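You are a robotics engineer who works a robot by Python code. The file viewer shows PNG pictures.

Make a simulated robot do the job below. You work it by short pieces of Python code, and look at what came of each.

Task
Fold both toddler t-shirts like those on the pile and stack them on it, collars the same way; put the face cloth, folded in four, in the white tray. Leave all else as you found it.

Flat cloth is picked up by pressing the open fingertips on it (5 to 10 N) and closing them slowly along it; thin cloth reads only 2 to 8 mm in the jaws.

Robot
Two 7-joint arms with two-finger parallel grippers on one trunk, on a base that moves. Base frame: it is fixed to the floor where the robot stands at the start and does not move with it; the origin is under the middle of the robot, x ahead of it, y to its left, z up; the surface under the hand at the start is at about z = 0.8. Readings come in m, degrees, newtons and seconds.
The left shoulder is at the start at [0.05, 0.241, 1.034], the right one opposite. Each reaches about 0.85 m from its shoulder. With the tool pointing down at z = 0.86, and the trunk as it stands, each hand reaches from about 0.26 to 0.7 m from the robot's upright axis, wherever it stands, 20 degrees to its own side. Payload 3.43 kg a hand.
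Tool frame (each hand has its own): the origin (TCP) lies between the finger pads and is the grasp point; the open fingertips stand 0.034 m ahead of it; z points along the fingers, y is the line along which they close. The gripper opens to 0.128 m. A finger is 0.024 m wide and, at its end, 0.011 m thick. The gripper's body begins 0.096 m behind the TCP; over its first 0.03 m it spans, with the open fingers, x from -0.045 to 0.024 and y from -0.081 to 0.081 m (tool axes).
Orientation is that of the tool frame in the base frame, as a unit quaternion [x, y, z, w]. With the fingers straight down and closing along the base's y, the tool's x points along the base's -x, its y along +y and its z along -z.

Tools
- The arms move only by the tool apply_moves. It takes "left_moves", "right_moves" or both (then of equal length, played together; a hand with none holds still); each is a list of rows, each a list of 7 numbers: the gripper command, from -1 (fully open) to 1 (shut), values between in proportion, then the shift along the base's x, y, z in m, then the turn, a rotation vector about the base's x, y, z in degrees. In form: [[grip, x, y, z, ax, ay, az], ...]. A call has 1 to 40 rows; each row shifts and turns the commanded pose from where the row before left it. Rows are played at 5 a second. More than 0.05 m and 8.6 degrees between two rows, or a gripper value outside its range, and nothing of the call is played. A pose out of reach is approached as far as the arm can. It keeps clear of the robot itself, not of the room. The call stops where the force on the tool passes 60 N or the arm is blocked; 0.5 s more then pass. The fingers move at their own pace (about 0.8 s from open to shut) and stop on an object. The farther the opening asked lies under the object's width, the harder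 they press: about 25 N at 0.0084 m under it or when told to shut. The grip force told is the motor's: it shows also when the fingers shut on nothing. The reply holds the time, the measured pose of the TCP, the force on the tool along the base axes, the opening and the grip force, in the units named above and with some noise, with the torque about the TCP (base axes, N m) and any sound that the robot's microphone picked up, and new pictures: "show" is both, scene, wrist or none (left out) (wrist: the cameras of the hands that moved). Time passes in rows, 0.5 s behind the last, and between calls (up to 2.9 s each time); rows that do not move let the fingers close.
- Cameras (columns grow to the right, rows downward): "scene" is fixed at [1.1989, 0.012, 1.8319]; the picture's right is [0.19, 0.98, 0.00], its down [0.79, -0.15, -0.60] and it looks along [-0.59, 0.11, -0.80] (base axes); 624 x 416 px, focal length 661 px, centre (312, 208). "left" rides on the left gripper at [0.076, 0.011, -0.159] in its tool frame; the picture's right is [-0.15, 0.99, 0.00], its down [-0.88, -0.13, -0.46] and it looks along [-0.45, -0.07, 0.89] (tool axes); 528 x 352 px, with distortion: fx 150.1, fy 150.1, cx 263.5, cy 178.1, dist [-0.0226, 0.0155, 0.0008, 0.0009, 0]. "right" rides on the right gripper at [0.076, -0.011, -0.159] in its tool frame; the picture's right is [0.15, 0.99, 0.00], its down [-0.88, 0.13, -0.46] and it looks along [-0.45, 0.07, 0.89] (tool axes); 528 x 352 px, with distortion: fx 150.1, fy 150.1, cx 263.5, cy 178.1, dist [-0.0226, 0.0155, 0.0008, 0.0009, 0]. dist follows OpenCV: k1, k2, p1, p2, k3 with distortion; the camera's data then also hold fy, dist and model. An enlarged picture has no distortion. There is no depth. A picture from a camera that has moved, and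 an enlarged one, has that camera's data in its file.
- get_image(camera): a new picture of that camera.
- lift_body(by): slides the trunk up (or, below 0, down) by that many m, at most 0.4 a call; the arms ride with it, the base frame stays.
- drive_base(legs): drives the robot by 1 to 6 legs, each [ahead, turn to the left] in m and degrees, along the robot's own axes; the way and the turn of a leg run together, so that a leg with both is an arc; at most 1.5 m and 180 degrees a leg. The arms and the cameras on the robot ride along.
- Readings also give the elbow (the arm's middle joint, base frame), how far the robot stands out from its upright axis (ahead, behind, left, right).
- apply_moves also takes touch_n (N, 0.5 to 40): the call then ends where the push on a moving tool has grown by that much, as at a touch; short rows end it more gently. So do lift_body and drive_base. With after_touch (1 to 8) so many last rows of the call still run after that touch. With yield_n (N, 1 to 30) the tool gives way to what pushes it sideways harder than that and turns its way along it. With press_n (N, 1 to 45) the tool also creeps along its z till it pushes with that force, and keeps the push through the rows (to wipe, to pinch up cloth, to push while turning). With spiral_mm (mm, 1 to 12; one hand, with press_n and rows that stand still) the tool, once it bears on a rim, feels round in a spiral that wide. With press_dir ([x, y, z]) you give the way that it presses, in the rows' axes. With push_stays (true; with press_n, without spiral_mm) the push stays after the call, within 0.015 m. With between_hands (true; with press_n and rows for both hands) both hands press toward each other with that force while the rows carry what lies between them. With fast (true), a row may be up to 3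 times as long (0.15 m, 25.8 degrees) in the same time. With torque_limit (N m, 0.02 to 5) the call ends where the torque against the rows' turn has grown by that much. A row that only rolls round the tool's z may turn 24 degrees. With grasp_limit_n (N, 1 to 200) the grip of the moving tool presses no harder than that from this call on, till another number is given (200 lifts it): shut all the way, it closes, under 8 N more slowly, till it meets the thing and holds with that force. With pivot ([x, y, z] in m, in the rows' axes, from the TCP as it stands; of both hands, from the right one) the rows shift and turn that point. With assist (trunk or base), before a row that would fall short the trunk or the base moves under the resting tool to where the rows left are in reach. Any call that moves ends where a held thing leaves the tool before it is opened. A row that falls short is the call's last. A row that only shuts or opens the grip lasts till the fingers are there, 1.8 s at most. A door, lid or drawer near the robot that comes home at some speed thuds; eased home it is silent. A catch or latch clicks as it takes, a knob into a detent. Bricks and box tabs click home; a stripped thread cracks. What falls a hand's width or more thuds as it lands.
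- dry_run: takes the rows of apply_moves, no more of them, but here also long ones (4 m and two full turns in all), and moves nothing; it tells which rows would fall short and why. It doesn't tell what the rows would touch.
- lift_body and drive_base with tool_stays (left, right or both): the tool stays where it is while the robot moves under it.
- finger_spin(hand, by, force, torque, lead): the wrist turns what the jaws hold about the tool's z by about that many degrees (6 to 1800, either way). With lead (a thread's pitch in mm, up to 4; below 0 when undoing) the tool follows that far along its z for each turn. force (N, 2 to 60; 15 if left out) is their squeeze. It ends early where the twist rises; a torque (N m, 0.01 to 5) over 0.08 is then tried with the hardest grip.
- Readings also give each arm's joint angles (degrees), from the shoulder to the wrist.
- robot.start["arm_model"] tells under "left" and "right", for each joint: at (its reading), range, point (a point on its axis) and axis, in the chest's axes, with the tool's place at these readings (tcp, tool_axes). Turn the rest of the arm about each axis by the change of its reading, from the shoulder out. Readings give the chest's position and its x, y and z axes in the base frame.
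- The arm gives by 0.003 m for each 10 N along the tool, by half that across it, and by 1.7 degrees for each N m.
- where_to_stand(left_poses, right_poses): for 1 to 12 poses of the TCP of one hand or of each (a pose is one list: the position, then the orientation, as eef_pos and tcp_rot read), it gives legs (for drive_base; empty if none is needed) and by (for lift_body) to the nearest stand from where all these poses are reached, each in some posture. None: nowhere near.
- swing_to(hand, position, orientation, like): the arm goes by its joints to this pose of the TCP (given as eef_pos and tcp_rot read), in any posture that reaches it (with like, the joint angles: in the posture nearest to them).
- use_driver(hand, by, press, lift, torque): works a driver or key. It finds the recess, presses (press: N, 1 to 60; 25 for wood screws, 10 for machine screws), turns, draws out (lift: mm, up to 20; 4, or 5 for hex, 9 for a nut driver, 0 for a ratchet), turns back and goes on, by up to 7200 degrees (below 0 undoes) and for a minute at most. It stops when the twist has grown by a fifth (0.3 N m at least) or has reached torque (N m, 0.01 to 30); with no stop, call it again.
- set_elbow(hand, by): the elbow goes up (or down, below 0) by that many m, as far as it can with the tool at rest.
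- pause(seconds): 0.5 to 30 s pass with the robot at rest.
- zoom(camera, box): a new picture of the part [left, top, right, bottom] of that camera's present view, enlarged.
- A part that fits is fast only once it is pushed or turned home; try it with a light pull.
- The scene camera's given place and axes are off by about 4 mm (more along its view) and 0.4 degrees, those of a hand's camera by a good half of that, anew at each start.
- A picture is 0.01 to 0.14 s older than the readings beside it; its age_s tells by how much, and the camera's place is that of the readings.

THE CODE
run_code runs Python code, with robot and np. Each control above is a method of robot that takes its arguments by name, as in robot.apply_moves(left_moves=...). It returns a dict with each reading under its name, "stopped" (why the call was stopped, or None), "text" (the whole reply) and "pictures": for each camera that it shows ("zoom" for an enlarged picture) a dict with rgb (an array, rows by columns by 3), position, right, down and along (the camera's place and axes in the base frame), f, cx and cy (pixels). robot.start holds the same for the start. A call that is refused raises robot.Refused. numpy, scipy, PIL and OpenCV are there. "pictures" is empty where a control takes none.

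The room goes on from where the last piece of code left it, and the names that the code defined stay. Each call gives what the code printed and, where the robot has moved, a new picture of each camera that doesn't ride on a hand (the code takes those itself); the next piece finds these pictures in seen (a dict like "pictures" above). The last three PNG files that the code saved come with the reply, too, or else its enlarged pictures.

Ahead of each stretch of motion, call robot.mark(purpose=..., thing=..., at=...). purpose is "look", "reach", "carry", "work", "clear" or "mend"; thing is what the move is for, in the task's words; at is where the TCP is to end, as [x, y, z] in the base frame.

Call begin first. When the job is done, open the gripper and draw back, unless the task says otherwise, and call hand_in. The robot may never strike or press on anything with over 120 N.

Request:
begin()

```text
The code runs in /workdir/runs/start0.
time_s: 0.0
left_eef_pos: [0.4432, 0.3191, 0.9735]
left_tcp_rot: [-0.001, 1.0, -0.001, 0.0]
left_wrist_force: [0.0, 0.0, 0.0]
left_ft_torque: [0.0, 0.0, 0.0]
left_gripper_width: 0.128
left_finger_force: 0.0
left_joint angles: [132.7, 55.0, -115.5, 96.1, -65.7, 98.2, -142.5]
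left_elbow: [0.197, 0.485, 1.158]
right_eef_pos: [0.3686, -0.0545, 1.0591]
right_tcp_rot: [0.002, 1.0, 0.0, -0.001]
right_wrist_force: [0.0, 0.0, 0.0]
right_ft_torque: [0.0, 0.0, 0.0]
right_gripper_width: 0.128
right_finger_force: 0.0
right_joint angles: [135.9, 20.3, -98.5, 92.0, -46.8, 96.9, -108.7]
right_elbow: [0.259, -0.33, 1.246]
trunk travel left (down, up): [-0.205, 0.196]
robot x, y, heading: [-0.0018, -0.0006, 0.2]
stands out: [0.49, 0.28, 0.56, 0.39]
chest position: [-0.0, 0.0, 1.0341]
chest axes: [[1.0, 0.0, 0.0], [0.0, 1.0, 0.0], [0.0, 0.0, 1.0]]
at 0 s; pictures: scene
```

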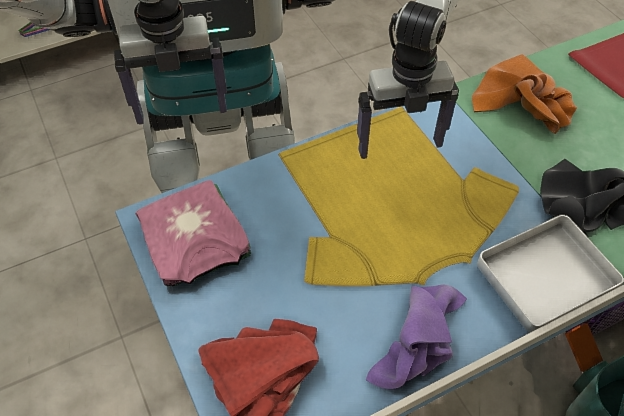

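```python
print(robot.start.keys())
from PIL import Image
def save(p,name,scale=1):
    im=Image.fromarray(p['rgb'])
    if scale!=1: im=im.resize((int(im.width*scale),int(im.height*scale)),Image.LANCZOS)
    im.save(name)
sc=robot.get_image(camera='scene')
print(sc.keys(), sc['text'])
p=sc['pictures']['scene']
print({k:v for k,v in p.items() if k!='rgb'})
save(p,'scene.png',2)
l=robot.get_image(camera='left'); r=robot.get_image(camera='right')
save(l['pictures']['left'],'l.png',2); save(r['pictures']['right'],'r.png',2)
print({k:v for k,v in l['pictures']['left'].items() if k!='rgb'})
print(robot.start['arm_model'])
```

```text
dict_keys(['stopped', 'text', 'time_s', 'left_eef_pos', 'left_tcp_rot', 'left_wrist_force', 'left_ft_torque', 'left_gripper_width', 'left_finger_force', 'left_joint angles', 'left_elbow', 'right_eef_pos', 'right_tcp_rot', 'right_wrist_force', 'right_ft_torque', 'right_gripper_width', 'right_finger_force', 'right_joint angles', 'right_elbow', 'trunk travel left (down, up)', 'robot x, y, heading', 'stands out', 'chest position', 'chest axes', 'pictures', 'arm_model'])
dict_keys(['stopped', 'text', 'taken', 'pictures']) taken
{'position': array([1.1989, 0.012 , 1.8319]), 'right': array([0.1893, 0.9819, 0.    ]), 'down': array([ 0.7875, -0.1518, -0.5973]), 'along': array([-0.5865,  0.1131, -0.802 ]), 'f': 661.4, 'cx': 312.0, 'cy': 208.0, 'age_s': 0.081}
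{'position': array([0.3668, 0.3302, 1.1322]), 'right': array([ 0.1459,  0.9893, -0.0011]), 'down': array([ 0.8817, -0.1295,  0.4538]), 'along': array([ 0.4488, -0.0672, -0.8911]), 'f': 150.1, 'cx': 263.5, 'cy': 178.1, 'fy': 150.1, 'dist': array([-0.0226,  0.0155,  0.0008,  0.0009,  0.    ]), 'model': 'radial', 'age_s': 0.073}
{'left': {'at': [132.72, 55.0, -115.49, 96.07, -65.65, 98.2, -142.51], 'range': [[-66.0, 170.0], [-23.0, 147.0], [-147.0, 147.0], [2.0, 144.0], [-164.0, 164.0], [-115.0, 115.0], [-172.0, 172.0]], 'point': [[0.05, 0.1768, 0.0], [0.05, 0.2412, 0.0], [0.0892, 0.3173, 0.0362], [0.1973, 0.4847, 0.1243], [0.2829, 0.4422, 0.1462], [0.4433, 0.3195, 0.1754], [0.4432, 0.3194, 0.1204]], 'axis': [[0.0, -1.0, 0.0], [-0.6784, 0.0, 0.7347], [-0.4214, -0.8191, -0.3891], [0.3534, 0.2469, -0.9023], [-0.7859, 0.6015, -0.1432], [0.608, 0.794, -0.0016], [0.0005, 0.0016, 1.0]], 'slides': [False, False, False, False, False, False, False], 'tcp': [0.4432, 0.3191, -0.0606], 'tool_axes': [[-1.0, -0.0009, 0.0005], [-0.0009, 1.0, -0.0016], [-0.0005, -0.0016, -1.0]]}, 'right': {'at': [135.85, 20.25, -98.46, 92.0, -46.84, 96.95, -108.7], 'range': [[-66.0, 170.0], [-23.0, 147.0], [-147.0, 147.0], [2.0, 144.0], [-164.0, 164.0], [-115.0, 115.0], [-172.0, 172.0]], 'point': [[0.05, -0.1767, 0.0], [0.05, -0.2411, 0.0], [0.1108, -0.2733, 0.0626], [0.2595, -0.3299, 0.2115], [0.3036, -0.246, 0.2366], [0.3691, -0.0543, 0.261], [0.3689, -0.0544, 0.206]], 'axis': [[0.0, -1.0, 0.0], [0.7175, 0.0, -0.6965], [0.6534, -0.3462, 0.6732], [-0.6742, 0.1381, 0.7255], [0.3211, 0.9395, 0.1196], [-0.9463, 0.3232, 0.0019], [-0.0022, -0.0007, -1.0]], 'slides': [False, False, False, False, False, False, False], 'tcp': [0.3685, -0.0545, 0.025], 'tool_axes': [[-1.0, 0.0026, 0.0022], [0.0026, 1.0, -0.0007],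 [-0.0022, -0.0007, -1.0]]}}
at 0 s; pictures: scene.png, l.png, r.png
```

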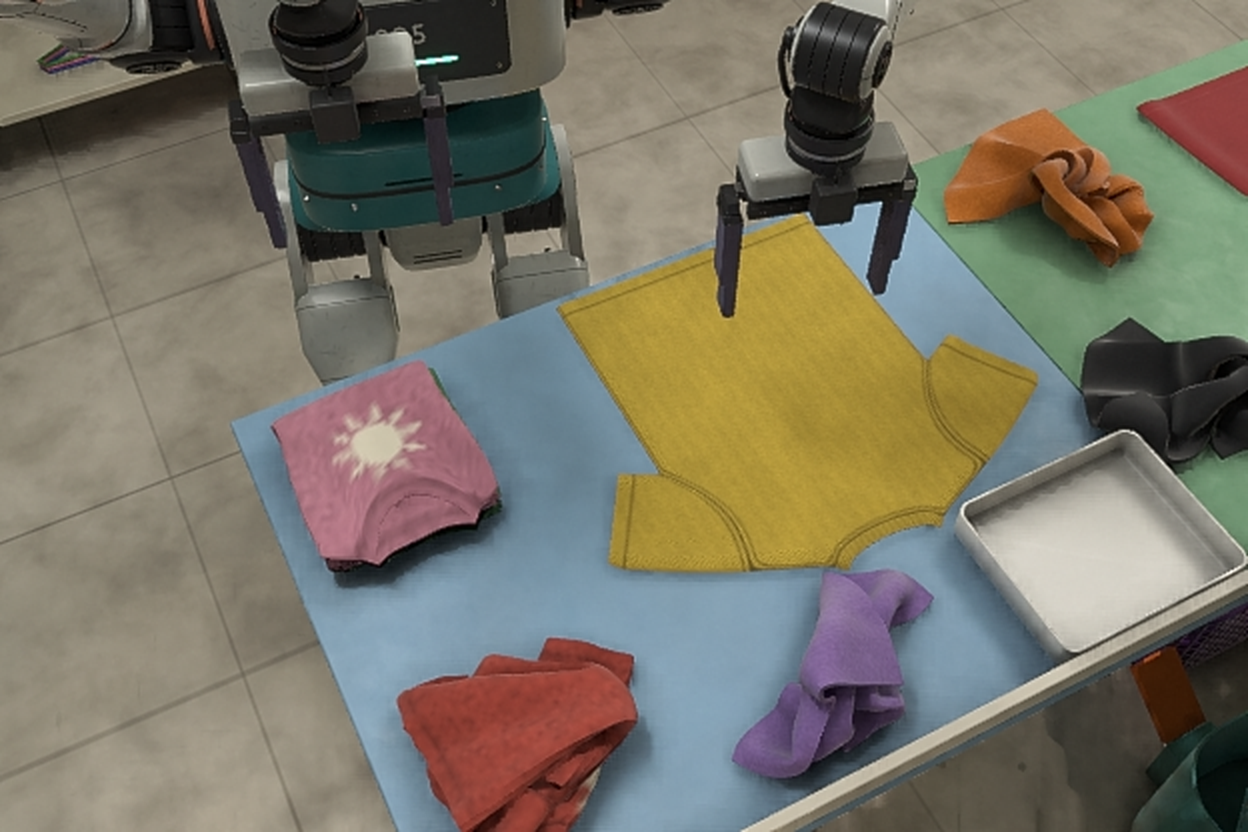

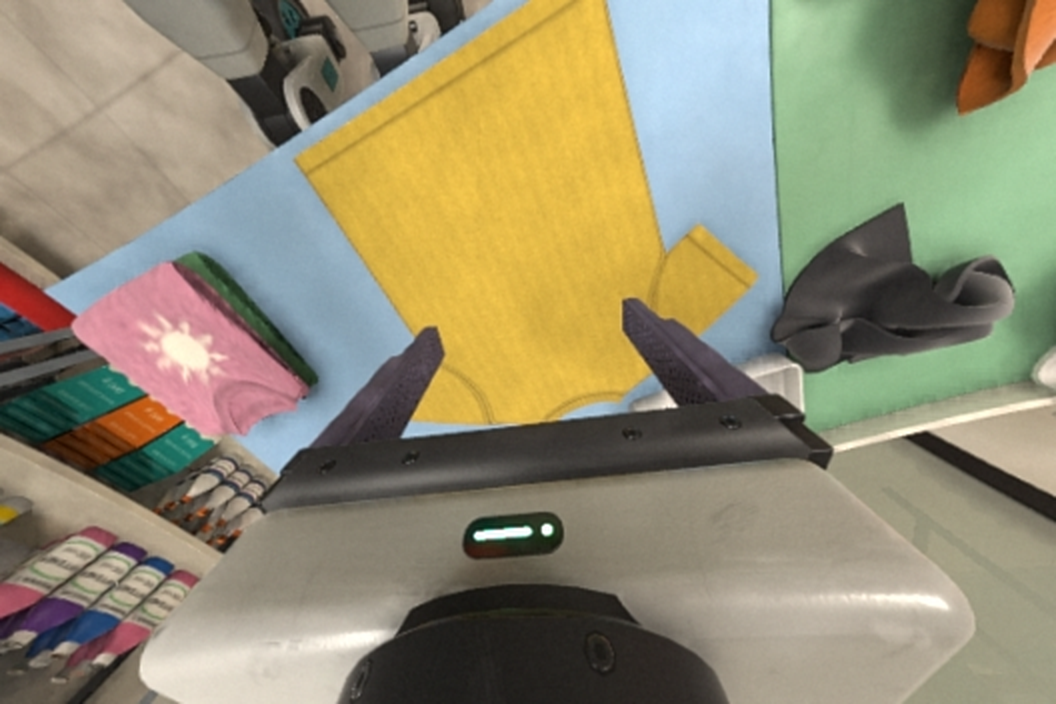

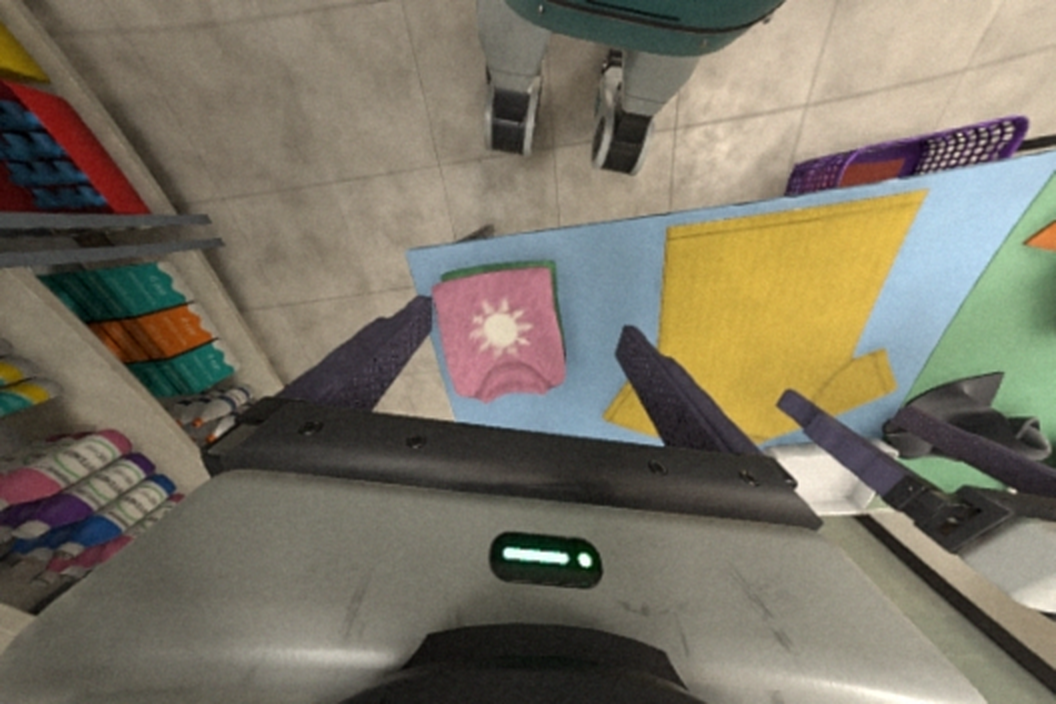

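```python
for n,b in [('pile',[115,170,275,300]),('red',[185,300,345,416]),('purple',[345,270,485,400])]:
    z=robot.zoom(camera='scene',box=b)['pictures']['zoom']
    print(z['rgb'].shape,{k:v for k,v in z.items() if k!='rgb'})
    save(z,n+'.png',1.5)
```

```text
(416, 624, 3) {'position': array([1.1989, 0.012 , 1.8319]), 'right': array([0.1893, 0.9819, 0.    ]), 'down': array([ 0.7875, -0.1518, -0.5973]), 'along': array([-0.5865,  0.1131, -0.802 ]), 'f': 2116.4, 'cx': 686.4, 'cy': 121.6, 'age_s': 0.081}
(416, 624, 3) {'position': array([1.1989, 0.012 , 1.8319]), 'right': array([0.1893, 0.9819, 0.    ]), 'down': array([ 0.7875, -0.1518, -0.5973]), 'along': array([-0.5865,  0.1131, -0.802 ]), 'f': 2371.8, 'cx': 480.6, 'cy': -329.9, 'age_s': 0.081}
(416, 624, 3) {'position': array([1.1989, 0.012 , 1.8319]), 'right': array([0.1893, 0.9819, 0.    ]), 'down': array([ 0.7875, -0.1518, -0.5973]), 'along': array([-0.5865,  0.1131, -0.802 ]), 'f': 2116.4, 'cx': -17.6, 'cy': -198.4, 'age_s': 0.081}
at 0 s; pictures: pile.png, red.png, purple.png
```

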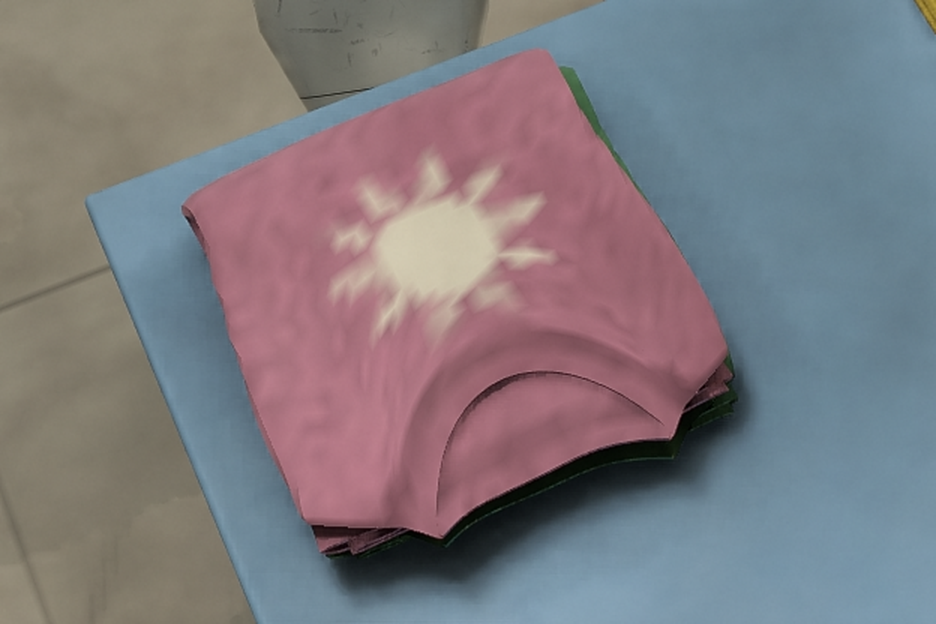

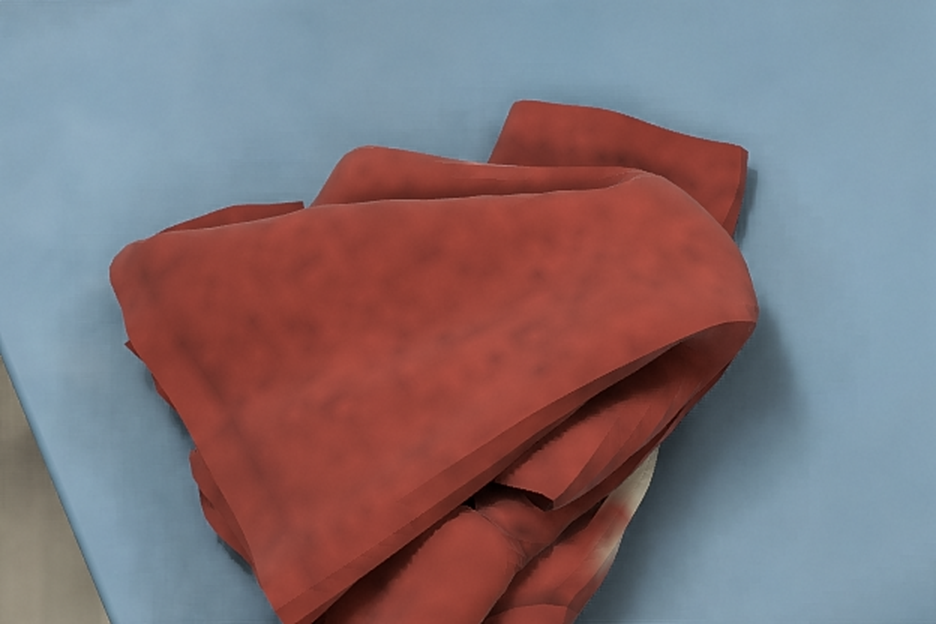

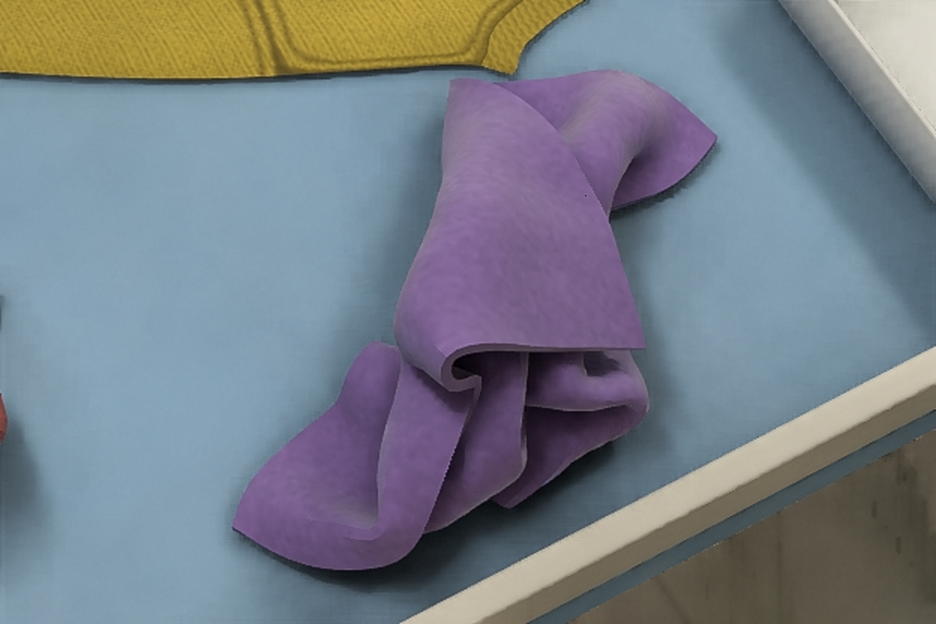

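```python
import cv2
from PIL import ImageDraw
def ray(p,u,v):
    if 'dist' in p and p.get('dist') is not None and np.any(p['dist']):
        K=np.array([[p['f'],0,p['cx']],[0,p.get('fy',p['f']),p['cy']],[0,0,1]])
        q=cv2.undistortPoints(np.array([[[u,v]]],float),K,np.array(p['dist'],float))[0,0]
        a,b=q
    else:
        a=(u-p['cx'])/p['f']; b=(v-p['cy'])/p['f']
    d=np.array(p['along'])+a*np.array(p['right'])+b*np.array(p['down'])
    return np.array(p['position']),d/np.linalg.norm(d)
def onz(p,u,v,z=0.8):
    o,d=ray(p,u,v); return o+d*(z-o[2])/d[2]
def proj(p,P):
    P=np.asarray(P,float); D=P-np.array(p['position'])
    zc=D@np.array(p['along']); a=D@np.array(p['right'])/zc; b=D@np.array(p['down'])/zc
    if 'dist' in p and p.get('dist') is not None and np.any(p['dist']):
        k1,k2,p1,p2,k3=p['dist']; r2=a*a+b*b; s=1+k1*r2+k2*r2**2+k3*r2**3
        a,b=a*s+2*p1*a*b+p2*(r2+2*a*a), b*s+p1*(r2+2*b*b)+2*p2*a*b
    u=p['cx']+p['f']*a; v=p['cy']+p.get('fy',p['f'])*b
    u=np.where(zc>0,u,-1e4)
    return np.stack([u,v],-1)
def tri(obs):
    A=np.zeros((3,3));b=np.zeros(3)
    for p,u,v in obs:
        o,d=ray(p,u,v); M=np.eye(3)-np.outer(d,d); A+=M; b+=M@o
    X=np.linalg.solve(A,b)
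    return X,[np.round(proj(p,X)-[u,v],1) for p,u,v in obs]
def top(p,name,z=0.8,xr=(0.1,1.0),yr=(-0.35,0.85),res=0.001,grid=0.05,marks=()):
    # picture: up = +x, left = +y
    xs=np.arange(xr[1],xr[0],-res); ys=np.arange(yr[1],yr[0],-res)
    X,Y=np.meshgrid(xs,ys,indexing='ij')
    uv=proj(p,np.stack([X,Y,np.full_like(X,z)],-1)).astype(np.float32)
    im=cv2.remap(p['rgb'],uv[...,0],uv[...,1],cv2.INTER_CUBIC)
    I=Image.fromarray(im); d=ImageDraw.Draw(I,'RGBA')
    if grid:
        for x in np.arange(np.ceil(xr[0]/grid)*grid,xr[1],grid):
            r=(xr[1]-x)/res; d.line([(0,r),(I.width,r)],fill=(255,255,255,60)); d.text((2,r),'%.2f'%x,fill=(255,255,0,255))
        for y in np.arange(np.ceil(yr[0]/grid)*grid,yr[1],grid):
            c=(yr[1]-y)/res; d.line([(c,0),(c,I.height)],fill=(255,255,255,60)); d.text((c+2,2),'%.2f'%y,fill=(255,255,0,255))
    for m in marks:
        r=(xr[1]-m[0])/res;c=(yr[1]-m[1])/res; d.ellipse([c-3,r-3,c+3,r+3],outline=(255,0,0,255))
    if name: I.save(name)
    return im
P0=p
top(p,'top.png')
for n,b in [('orange',[450,30,610,150]),('black',[500,140,624,250])]:
    z=robot.zoom(camera='scene',box=b)['pictures']['zoom']
    save(z,n+'.png',1.5)
```

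```text
at 0 s; pictures: top.png, orange.png, black.png
```

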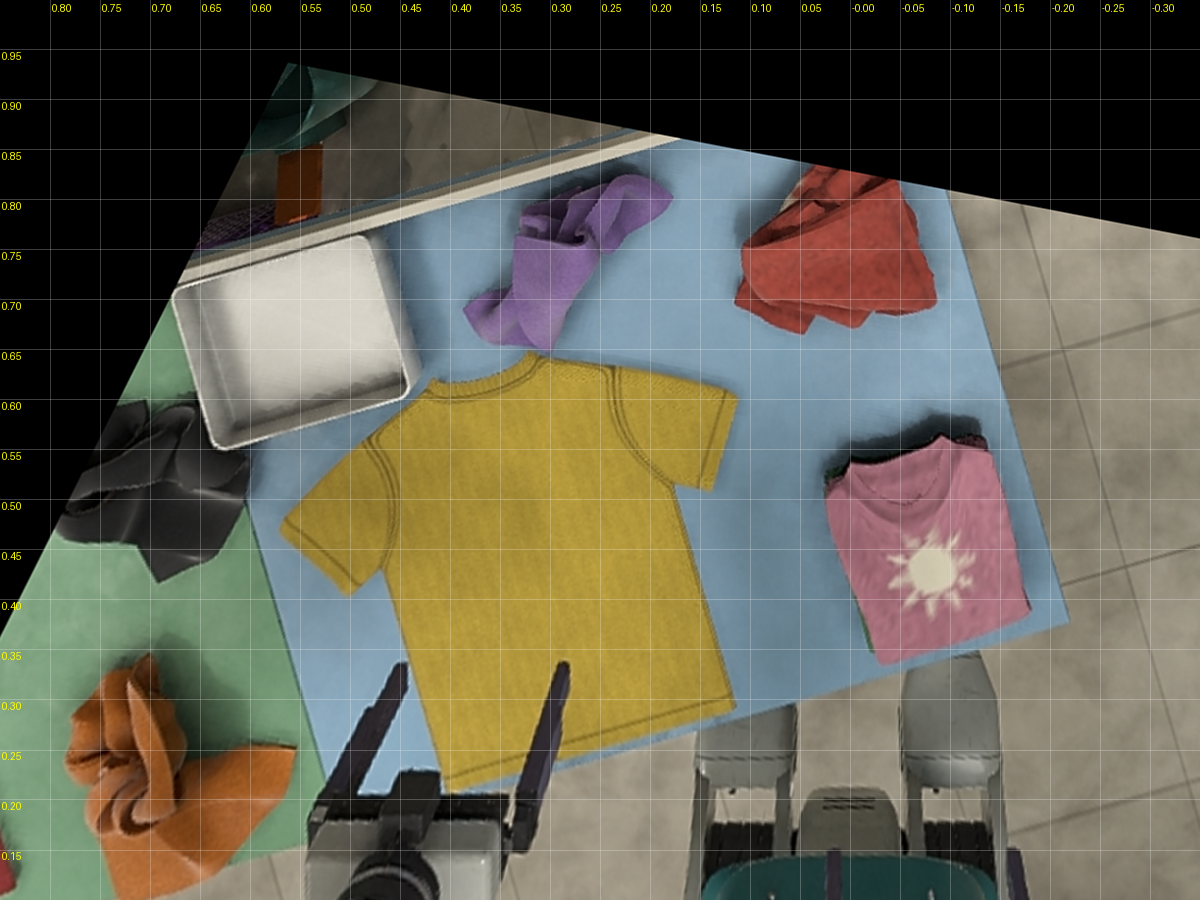

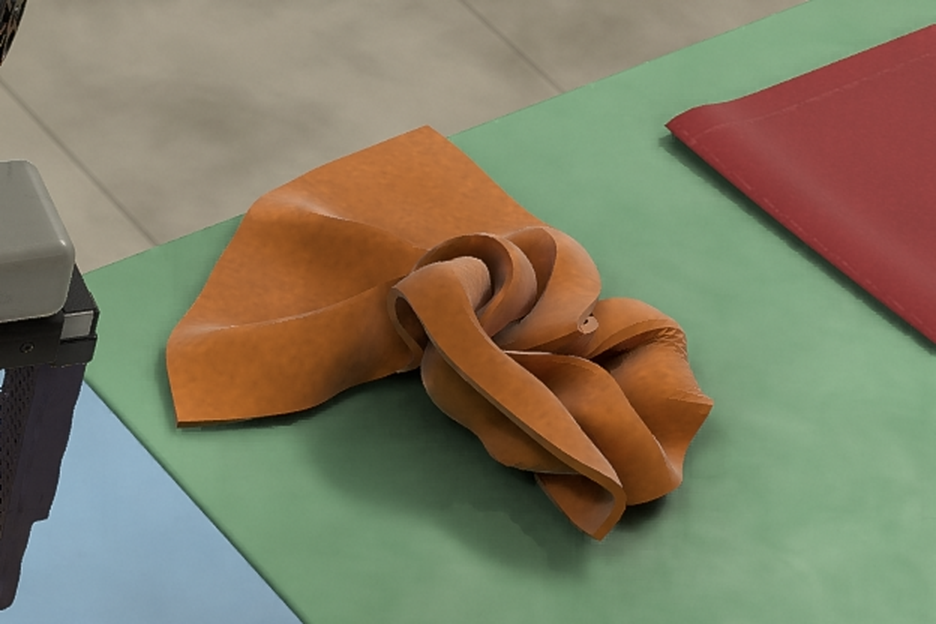

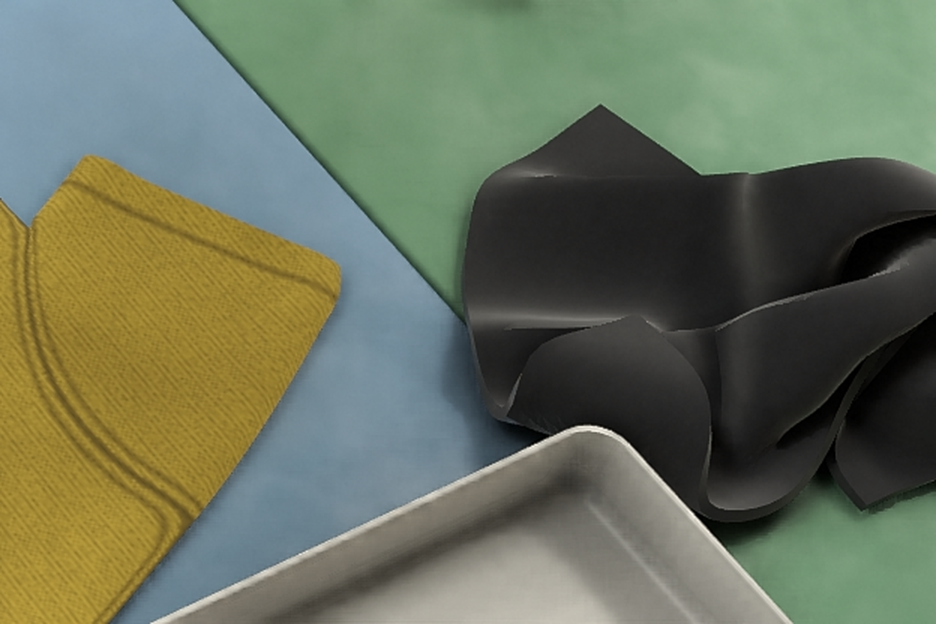

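```python
L0=l['pictures']['left']; R0=r['pictures']['right']
# yellow hem corners
print(tri([(P0,279,153.5),(L0,147.5,79.5),(R0,333.5,113.5)]))
print(tri([(P0,403,107.5),(R0,464,95.5)]))
print(tri([(P0,519,187),(L0,378.5,138.5),(R0,447.5,194)]))
print(tri([(P0,475,168),(L0,349.5,112),(R0,442,175)]))
print('table corner',tri([(P0,116,211),(R0,203.5,125)]))
print('sun',tri([(P0,188.5,220.5),(L0,93,175.5),(R0,250.5,163.5)]))
for cam,n,b in [('right','pr',[200,115,300,205]),('left','pl',[25,115,175,225]),('scene','pu',[380,290,484,360])]:
    z=robot.zoom(camera=cam,box=b)['pictures']['zoom']
    save(z,n+'.png',1.5)
```

```text
(array([0.29322403, 0.1177814 , 0.79812268]), [array([0.4, 0.6]), array([-1.5, -2.1]), array([-0.4,  0.8])])
(array([0.21308778, 0.40568725, 0.80291993]), [array([ 0.3, -0.7]), array([-1.2,  0.4])])
(array([0.47288595, 0.5700722 , 0.80181602]), [array([-0.5,  0.3]), array([ 0.8, -0.3]), array([-0.2,  0.1])])
(array([0.41018179, 0.49991901, 0.80519127]), [array([-0.4, -0.4]), array([0.9, 0.4]), array([-0.7, -0.3])])
table corner (array([ 0.37002157, -0.21990843,  0.78826835]), [array([-0.1, -0. ]), array([0.1, 0. ])])
sun (array([ 0.45214176, -0.0780256 ,  0.82696897]), [array([0.3, 1.4]), array([-2.3, -1.8]), array([0.3, 1.2])])
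at 0 s; pictures: pr.png, pl.png, pu.png
```

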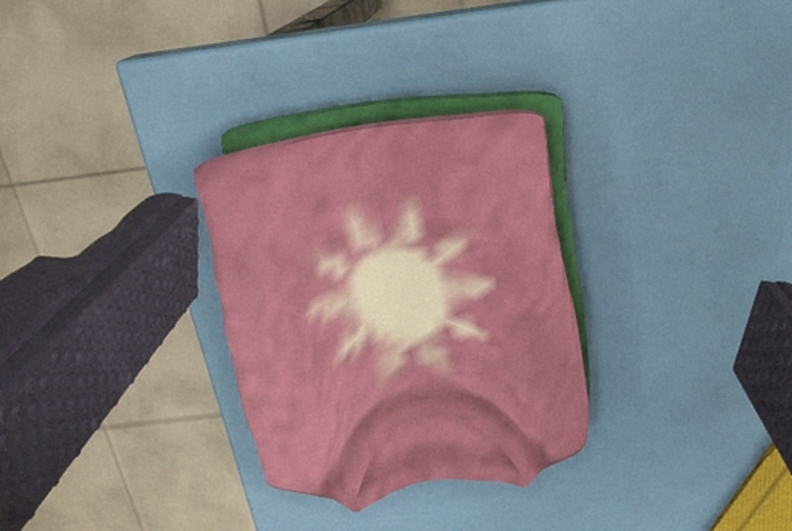

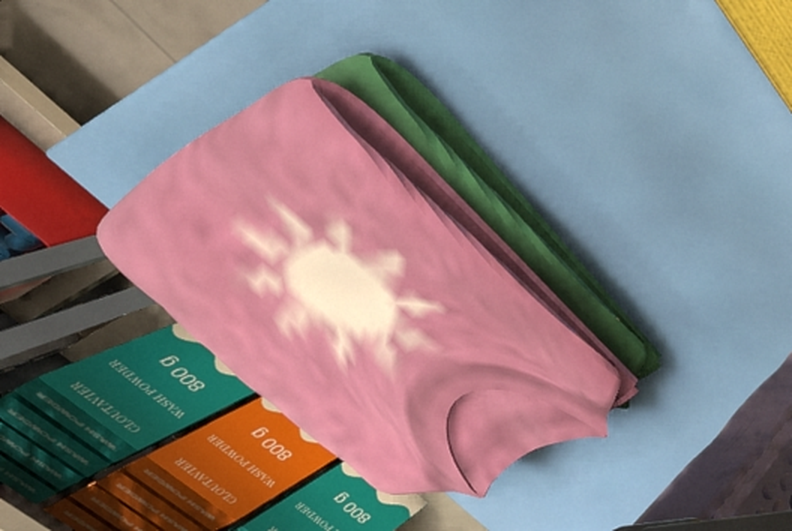

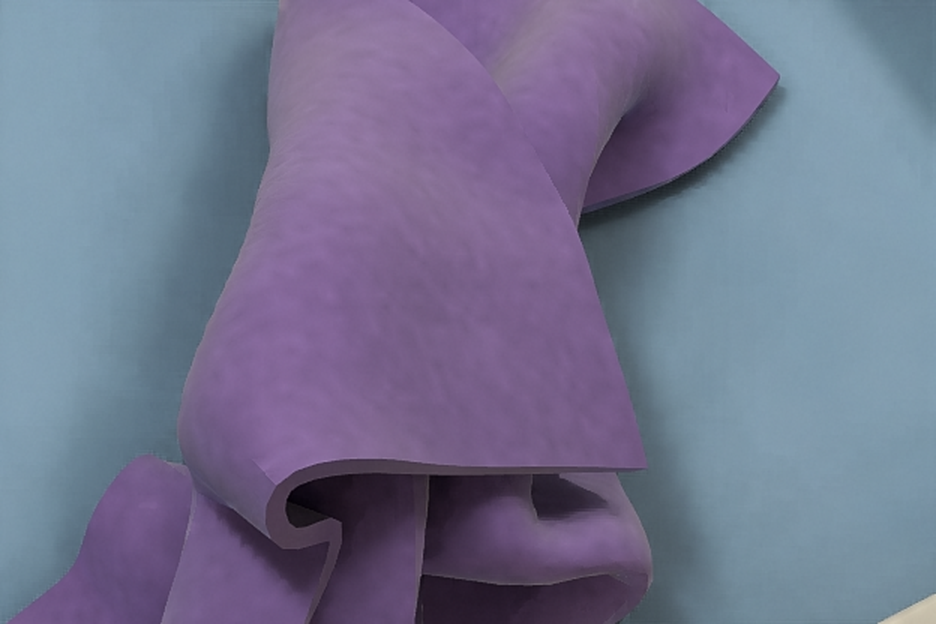

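```python
a=onz(P0,116,211,0.799); b=onz(P0,458,79.5,0.799); print(a,b)
d=b-a; TH=np.arctan2(-d[0],d[1]); print(np.degrees(TH))
c=onz(P0,199,415,0.799); d=c-a; print(np.degrees(np.arctan2(d[1],d[0])))
TH=np.radians(16.0)
U=np.array([np.cos(TH),np.sin(TH),0]);V=np.array([-np.sin(TH),np.cos(TH),0]);Z=np.array([0,0,1.])
def W(u,v,z): return U*u+V*v+Z*z
def T(P): P=np.asarray(P); return np.stack([P@U,P@V,P@Z],-1)
def ttop(p,name,z=0.8,ur=(0.2,0.95),vr=(-0.4,0.65),res=0.001,grid=0.05,marks=(),ret=False):
    us=np.arange(ur[1],ur[0],-res); vs=np.arange(vr[1],vr[0],-res)
    A,B=np.meshgrid(us,vs,indexing='ij')
    P=A[...,None]*U+B[...,None]*V+Z*z
    uv=proj(p,P).astype(np.float32)
    im=cv2.remap(p['rgb'],uv[...,0],uv[...,1],cv2.INTER_CUBIC)
    I=Image.fromarray(im); d=ImageDraw.Draw(I,'RGBA')
    if grid:
        for x in np.arange(np.ceil(ur[0]/grid)*grid,ur[1],grid):
            r=(ur[1]-x)/res; d.line([(0,r),(I.width,r)],fill=(255,255,255,60)); d.text((2,r),'%.2f'%x,fill=(255,255,0,255))
        for y in np.arange(np.ceil(vr[0]/grid)*grid,vr[1],grid):
            c=(vr[1]-y)/res; d.line([(c,0),(c,I.height)],fill=(255,255,255,60)); d.text((c+2,2),'%.2f'%y,fill=(255,255,0,255))
    for m in marks:
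        r=(ur[1]-m[0])/res;c=(vr[1]-m[1])/res; d.ellipse([c-3,r-3,c+3,r+3],outline=(255,0,0,255))
    if name: I.save(name)
    if ret: return im
ttop(P0,'top.png')
ttop(R0,'topr.png',z=0.827,ur=(0.28,0.58),vr=(-0.35,-0.05),res=0.0005)
ttop(P0,'topp.png',z=0.827,ur=(0.28,0.58),vr=(-0.35,-0.05),res=0.0005)
```

```text
[ 0.37866669 -0.21720164  0.799     ] [0.14829369 0.55309073 0.799     ]
16.650459898654326
15.854929684661906
at 0 s; pictures: top.png, topr.png, topp.png
```

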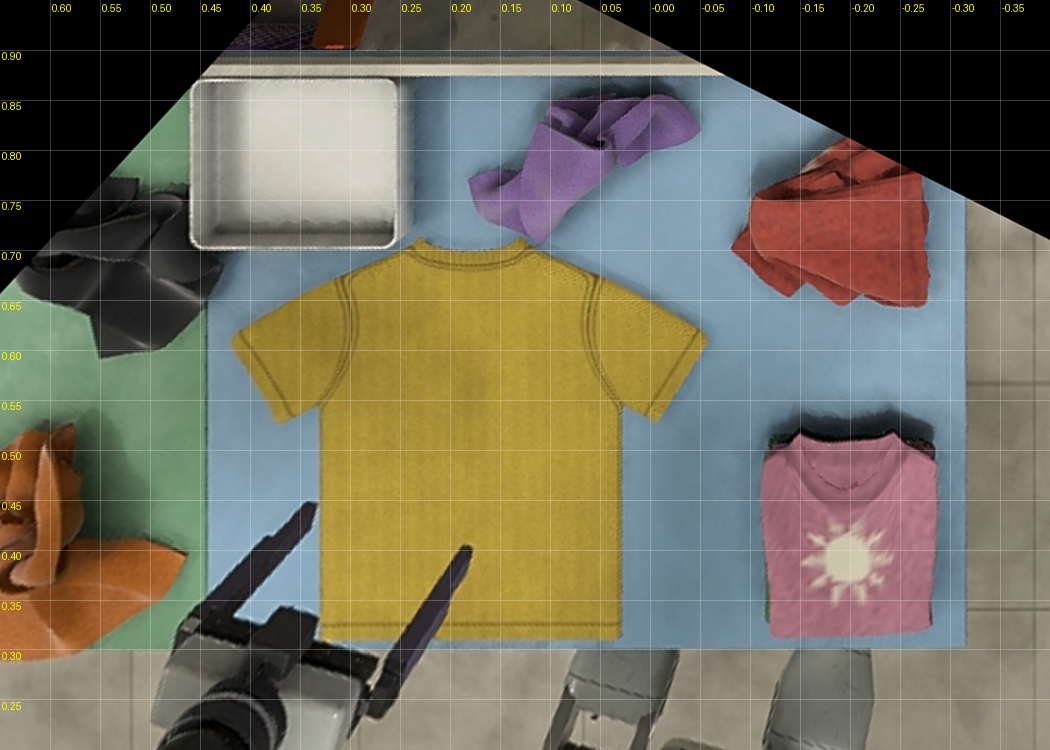

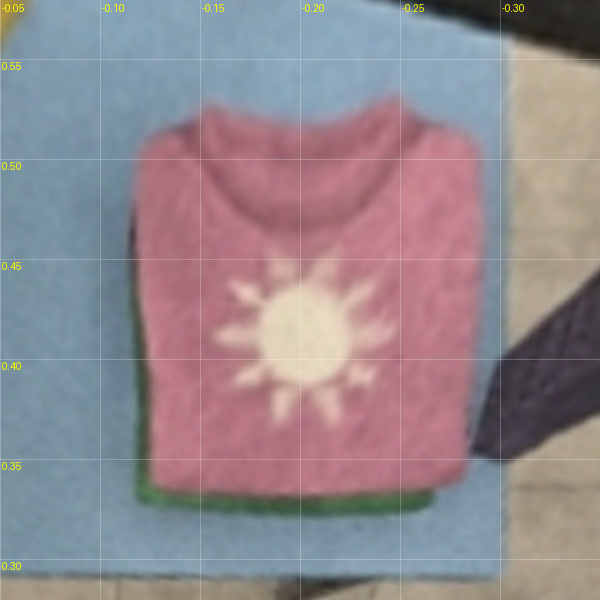

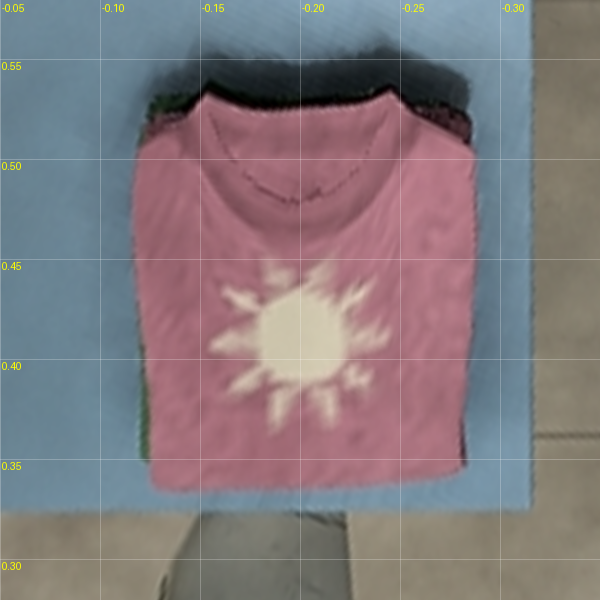

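```python
from scipy.spatial.transform import Rotation as Rot, Slerp
from scipy.optimize import least_squares
AM=robot.start['arm_model']
def fk(h,q,pts=False):
    m=AM[h]; R=np.eye(3); t=np.zeros(3); P=[]
    for i in range(7):
        a=np.array(m['axis'][i]); a=a/np.linalg.norm(a); p_=np.array(m['point'][i])
        P.append(R@p_+t)
        Ri=Rot.from_rotvec(a*np.radians(q[i]-m['at'][i])).as_matrix()
        t=R@(p_-Ri@p_)+t; R=R@Ri
    pos=R@np.array(m['tcp'])+t; Rt=R@np.array(m['tool_axes']).T
    return (pos,Rt,P) if pts else (pos,Rt)
def ik(h,pos,Rm,q0=None,base=(0,0,0,1.034)):
    # pos,Rm in world; base=(x,y,heading deg,chest z)
    Rb=Rot.from_euler('z',base[2],degrees=True).as_matrix()
    pc=Rb.T@(np.array(pos)-[base[0],base[1],base[3]]); Rc=Rb.T@Rm
    rg=np.array(AM[h]['range']); q0=np.array(AM[h]['at'] if q0 is None else q0,float)
    q0=np.clip(q0,rg[:,0]+2.1,rg[:,1]-2.1)
    def f(q):
        p_,R_=fk(h,q)
        return np.r_[(p_-pc)*1000,Rot.from_matrix(R_@Rc.T).as_rotvec()*200,(q-q0)*0.003]
    s=least_squares(f,q0,bounds=(rg[:,0]+2,rg[:,1]-2),max_nfev=60)
    return s.x,np.linalg.norm(s.fun[:6])
RT=Rot.from_euler('z',TH).as_matrix()
RD=np.array([[-1,0,0],[0,1,0],[0,0,-1.]])
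def ori(yaw=0,fwd=0,side=0):
    # table frame: yaw about z (0: closing along v, camera on the robot's side); fwd>0: fingers point away (+u); side>0: fingers point to +v
    R=Rot.from_euler('x',side,degrees=True).as_matrix()@Rot.from_euler('y',-fwd,degrees=True).as_matrix()@Rot.from_euler('z',yaw,degrees=True).as_matrix()@RD
    return RT@R
print(T(ori(0,30,0)[:,2]),T(ori(0,0,30)[:,2]))
# robot body front
print('teal',tri([(P0,213,112),(R0,330,26)]))
for n,b in [('body',[120,0,320,190])]:
    z=robot.zoom(camera='scene',box=b)['pictures']['zoom']; save(z,n+'.png',1.5)
z=robot.zoom(camera='right',box=[200,0,528,140])['pictures']['zoom']; save(z,'rb.png',1.5)
print(onz(P0,0,62,0.8),onz(P0,110,32,0.8),onz(P0,0,62,0.2),onz(P0,110,32,0.2))
q=lambda R: list(Rot.from_matrix(R).as_quat())
res=robot.where_to_stand(left_poses=[list(W(0.595,0.405,0.835))+q(ori()),list(W(0.595,0.12,0.845))+q(ori(0,15,25)),list(W(0.325,0.04,0.835))+q(ori()),list(W(0.325,0.153,0.845))+q(ori(0,0,-25))],
  right_poses=[list(W(0.325,0.318,0.835))+q(ori()),list(W(0.325,0.205,0.845))+q(ori(0,0,25)),list(W(0.595,-0.047,0.835))+q(ori()),list(W(0.595,0.24,0.845))+q(ori(0,15,-25))])
print(res['text'])
```

```text
[ 5.00000000e-01 -1.96565172e-17 -8.66025404e-01] [ 3.47794302e-17  5.00000000e-01 -8.66025404e-01]
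teal (array([0.15787658, 0.01732421, 0.83059859]), [array([ 9.3, -8.1]), array([-14.8,   7.4])])
[-0.10937036 -0.47547073  0.8       ] [-0.17128705 -0.22290965  0.8       ] [-0.87006638 -0.75891141  0.2       ] [-0.96798463 -0.35949826  0.2       ]
legs: None
by: None
at 0 s; pictures: scene, body.png, rb.png
```

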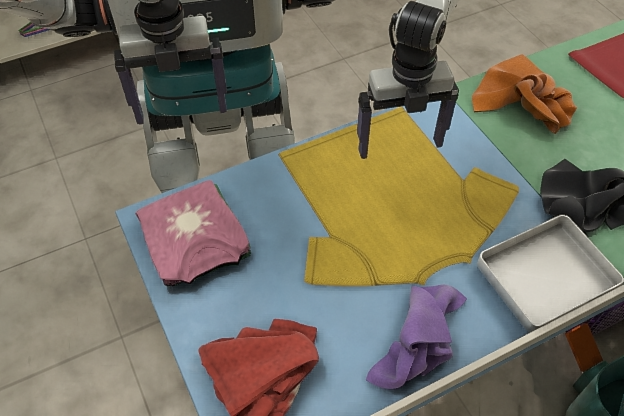

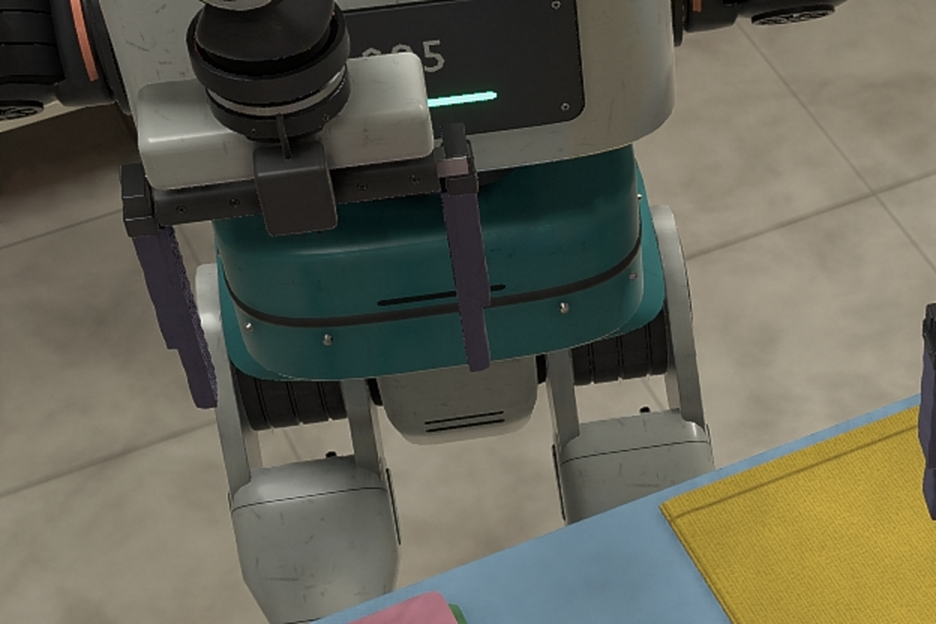

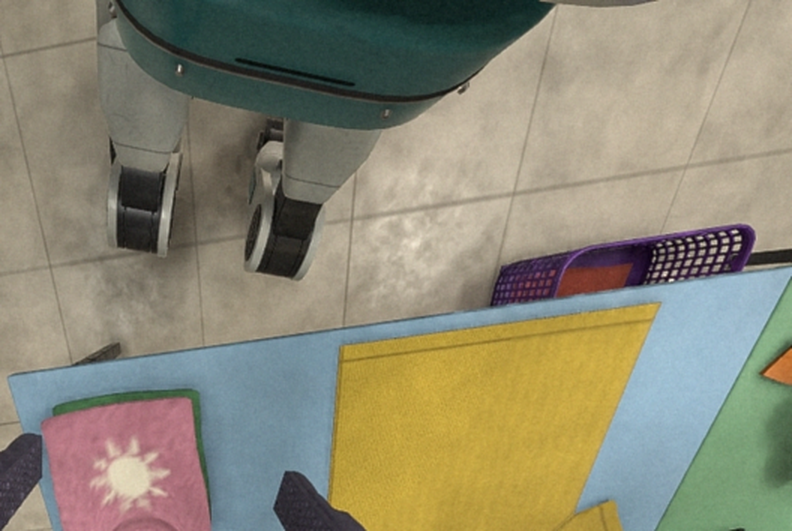

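```python
zb=z
s=624/936
print(zb['rgb'].shape)
k=1/1.5
print('screw',tri([(zb,180*k,69*k),(robot.zoom(camera='scene',box=[120,0,320,190])['pictures']['zoom'],328*k,340*k)]))
zs=robot.zoom(camera='scene',box=[120,0,320,190])['pictures']['zoom']
print('screw2',tri([(zb,387*k,112*k),(zs,564*k,308*k)]))
for zz in (0,0.15,0.3): print('basket',zz,T(onz(zb,497*k,268*k,zz)),T(onz(zb,570*k,250*k,zz)),T(onz(zb,750*k,228*k,zz)))
for zz in (0.3,0.4,0.5): print('knee',zz,onz(zb,140*k,255*k,zz),onz(zb,285*k,278*k,zz))
def stand(u0,v0,hd=0,zc=1.034):
    P=W(u0,v0,0); return (P[0],P[1],np.degrees(TH)+hd,zc)
tests=[('left',(0.595,0.405,0.835),(0,0,0)),('left',(0.595,0.12,0.845),(0,15,25)),('left',(0.595,0.12,0.845),(0,25,15)),('left',(0.595,0.12,0.845),(0,0,0)),('left',(0.325,0.04,0.835),(0,0,0)),('left',(0.325,0.153,0.845),(0,0,-25)),
('right',(0.325,0.318,0.835),(0,0,0)),('right',(0.325,0.205,0.845),(0,0,25)),('right',(0.595,-0.047,0.835),(0,0,0)),('right',(0.595,0.24,0.845),(0,15,-25)),('right',(0.595,0.24,0.845),(0,25,-15))]
for st in [stand(0.03,0.15),stand(0.06,0.17),stand(0.09,0.17)]:
    print(np.round(st,3))
    for h,P,o in tests:
        qq,e=ik(h,W(*P),ori(*o),base=st); print(h,P,o,np.round(qq),round(e,1))
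```

```text
(354, 528, 3)
screw (array([ 0.12739124, -0.07679618,  0.82023023]), [array([-0.9, -0.1]), array([ 1. , -0.2])])
screw2 (array([0.13159835, 0.08049866, 0.8267019 ]), [array([-2.6,  1.3]), array([ 1.9, -1.8])])
basket 0 [0.26524305 0.77594678 0.        ] [0.24903582 0.95872907 0.        ] [0.2620539  1.40897216 0.        ]
basket 0.15 [0.26493383 0.66280094 0.15      ] [0.25072109 0.82308972 0.15      ] [0.26213714 1.2179251  0.15      ]
basket 0.3 [0.2646246 0.5496551 0.3      ] [0.25240636 0.68745036 0.3       ] [0.26222038 1.02687803 0.3       ]
knee 0.3 [ 0.18570064 -0.12584897  0.3       ] [0.18220042 0.17599303 0.3       ]
knee 0.4 [ 0.19727964 -0.11928145  0.4       ] [0.19416033 0.14971237 0.4       ]
knee 0.5 [ 0.20885863 -0.11271392  0.5       ] [0.20612024 0.1234317  0.5       ]
[-1.300e-02  1.520e-01  1.600e+01  1.034e+00]
left (0.595, 0.405, 0.835) (0, 0, 0) [ 109.   34. -117.   72.  -70.   80. -147.] 0.0
left (0.595, 0.12, 0.845) (0, 15, 25) [ 103.  -21. -115.   42.  -85.   93. -125.] 0.0
left (0.595, 0.12, 0.845) (0, 25, 15) [ 106.   -7. -110.   68.  -95.   82. -109.] 0.0
left (0.595, 0.12, 0.845) (0, 0, 0) [ 102.   -8. -108.   42.  -67.   86. -133.] 0.0
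left (0.325, 0.04, 0.835) (0, 0, 0) [ 116.   -9. -104.   98.  -65.   70.  -81.] 0.0
left (0.325, 0.153, 0.845) (0, 0, -25) [ 112.   33. -106.  132.  -81.   50.  -83.] 0.0
right (0.325, 0.318, 0.835) (0, 0, 0) [110. -18. -99.  85. -69.  77. -81.] 0.0
right (0.325, 0.205, 0.845) (0, 0, 25) [ 114.   20. -106.  125.  -81.   47.  -77.] 0.0
right (0.595, -0.047, 0.835) (0, 0, 0) [ 108.   28. -115.   72.  -70.   80. -141.] 0.0
right (0.595, 0.24, 0.845) (0, 15, -25) [  93.  -21.  -90.   43. -113.  100. -123.] 28.2
right (0.595, 0.24, 0.845) (0, 25, -15) [ 107.  -21. -116.   51.  -86.   80. -113.] 0.0
[1.100e-02 1.800e-01 1.600e+01 1.034e+00]
left (0.595, 0.405, 0.835) (0, 0, 0) [ 112.   36. -117.   82.  -71.   79. -140.] 0.0
left (0.595, 0.12, 0.845) (0, 15, 25) [ 103.  -21. -111.   47.  -88.   96. -119.] 0.0
left (0.595, 0.12, 0.845) (0, 25, 15) [ 108.  -10. -110.   71.  -93.   83. -103.] 0.0
left (0.595, 0.12, 0.845) (0, 0, 0) [ 105.   -7. -108.   51.  -66.   84. -125.] 0.0
left (0.325, 0.04, 0.835) (0, 0, 0) [ 120.  -14. -103.   98.  -62.   68.  -77.] 0.0
left (0.325, 0.153, 0.845) (0, 0, -25) [ 110.   28. -102.  135.  -86.   52.  -73.] 0.0
right (0.325, 0.318, 0.835) (0, 0, 0) [ 117.  -17. -102.   94.  -64.   70.  -77.] 0.0
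right (0.325, 0.205, 0.845) (0, 0, 25) [ 115.   23. -106.  133.  -84.   47.  -71.] 0.0
right (0.595, -0.047, 0.835) (0, 0, 0) [ 110.   35. -114.   82.  -72.   80. -138.] 0.0
right (0.595, 0.24, 0.845) (0, 15, -25) [  93.  -21.  -90.   46. -112.  105. -120.] 7.4
right (0.595, 0.24, 0.845) (0, 25, -15) [ 115.  -17. -120.   67.  -80.   76. -105.] 0.0
[ 0.04   0.188 16.     1.034]
left (0.595, 0.405, 0.835) (0, 0, 0) [ 114.   40. -118.   91.  -72.   78. -136.] 0.0
left (0.595, 0.12, 0.845) (0, 15, 25) [ 107.  -19. -112.   58.  -84.   95. -112.] 0.0
left (0.595, 0.12, 0.845) (0, 25, 15) [ 112.   -9. -112.   79.  -90.   82.  -98.] 0.0
left (0.595, 0.12, 0.845) (0, 0, 0) [ 107.   -4. -109.   63.  -65.   81. -119.] 0.0
left (0.325, 0.04, 0.835) (0, 0, 0) [ 125.  -16. -104.  102.  -59.   63.  -74.] 0.0
left (0.325, 0.153, 0.845) (0, 0, -25) [108.  27. -99. 140. -90.  54. -64.] 0.0
right (0.325, 0.318, 0.835) (0, 0, 0) [116. -18. -99.  97. -66.  71. -71.] 0.0
right (0.325, 0.205, 0.845) (0, 0, 25) [ 118.   21. -106.  138.  -87.   44.  -63.] 0.0
right (0.595, -0.047, 0.835) (0, 0, 0) [ 112.   38. -115.   91.  -73.   79. -133.] 0.0
right (0.595, 0.24, 0.845) (0, 15, -25) [  97.  -21.  -98.   51. -101.  104. -114.] 0.0
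right (0.595, 0.24, 0.845) (0, 25, -15) [ 117.  -16. -119.   74.  -80.   76.  -99.] 0.0
at 0 s; pictures: 017_zoom.png, 018_zoom.png
```

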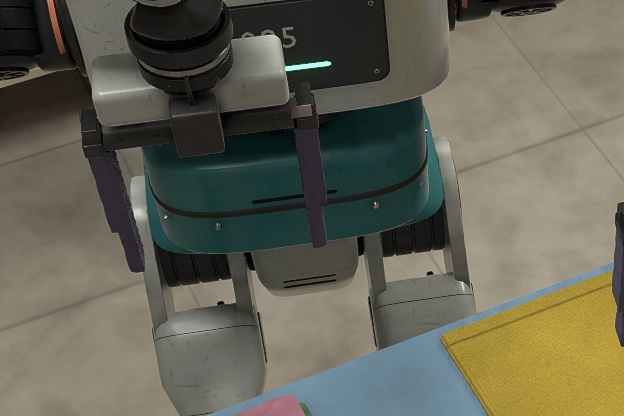

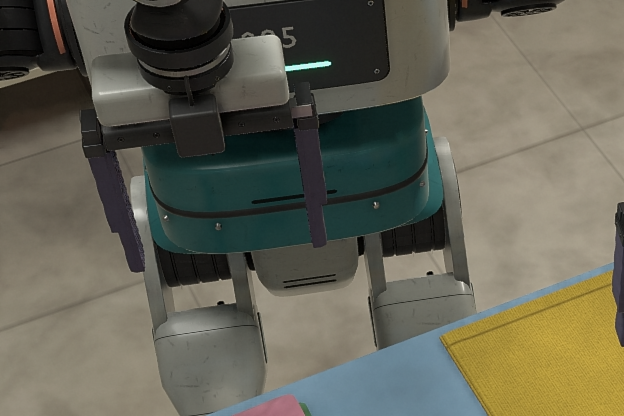

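```python
ST=dict(robot.start)
def upd(r):
    global ST
    for k,v in r.items():
        if k not in('pictures',): ST[k]=v
    return r
def cur(h): return np.array(ST[h+'_eef_pos'],float), Rot.from_quat(ST[h+'_tcp_rot']).as_matrix()
def gcmd(w): return float(np.clip(1-2*w/0.128,-1,1))
GR={'left':-1.,'right':-1.}
def torows(h,seq,start=None):
    # seq: list of (pos,R,grip) absolute, one per row
    p0,R0_=cur(h) if start is None else start
    rows=[]
    for p1,R1,g in seq:
        rows.append([float(g)]+[float(x) for x in (p1-p0)]+[float(x) for x in np.degrees(Rot.from_matrix(R1@R0_.T).as_rotvec())])
        p0,R0_=p1,R1
    return rows
def virt(st):
    # map a pose for stand st to the present stand
    c=np.array(ST['chest position']); ax=np.array(ST['chest axes']).T
    Rb=Rot.from_euler('z',st[2],degrees=True).as_matrix()
    M=ax@Rb.T
    return lambda P,R: (M@(P-np.array([st[0],st[1],st[3]]))+c, M@R)
def dry(Lw,Rw,st=None):
    f=virt(st) if st is not None else (lambda P,R:(P,R))
    kw={}
    for h,w in(('left',Lw),('right',Rw)):
        if w: kw[h+'_moves']=torows(h,[f(W(*P),o if isinstance(o,np.ndarray) else ori(*o))+(0.3,) for P,o in w])
    return robot.dry_run(**kw)
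st=stand(0.04,0.16)
r=dry([((0.595,0.405,0.90),(0,0,0)),((0.595,0.405,0.835),(0,0,0)),((0.595,0.26,0.98),(0,15,5)),((0.595,0.12,0.845),(0,20,15))],
      [((0.325,0.2,0.92),(0,0,0)),((0.325,0.318,0.835),(0,0,0)),((0.325,0.26,0.9),(0,0,10)),((0.325,0.205,0.845),(0,0,25))],st)
print(r.keys()); print(r['text'])
```

```text
dict_keys(['stopped', 'text', 'every row is in reach', 'pictures'])
every row is in reach
at 0 s; pictures: scene
```

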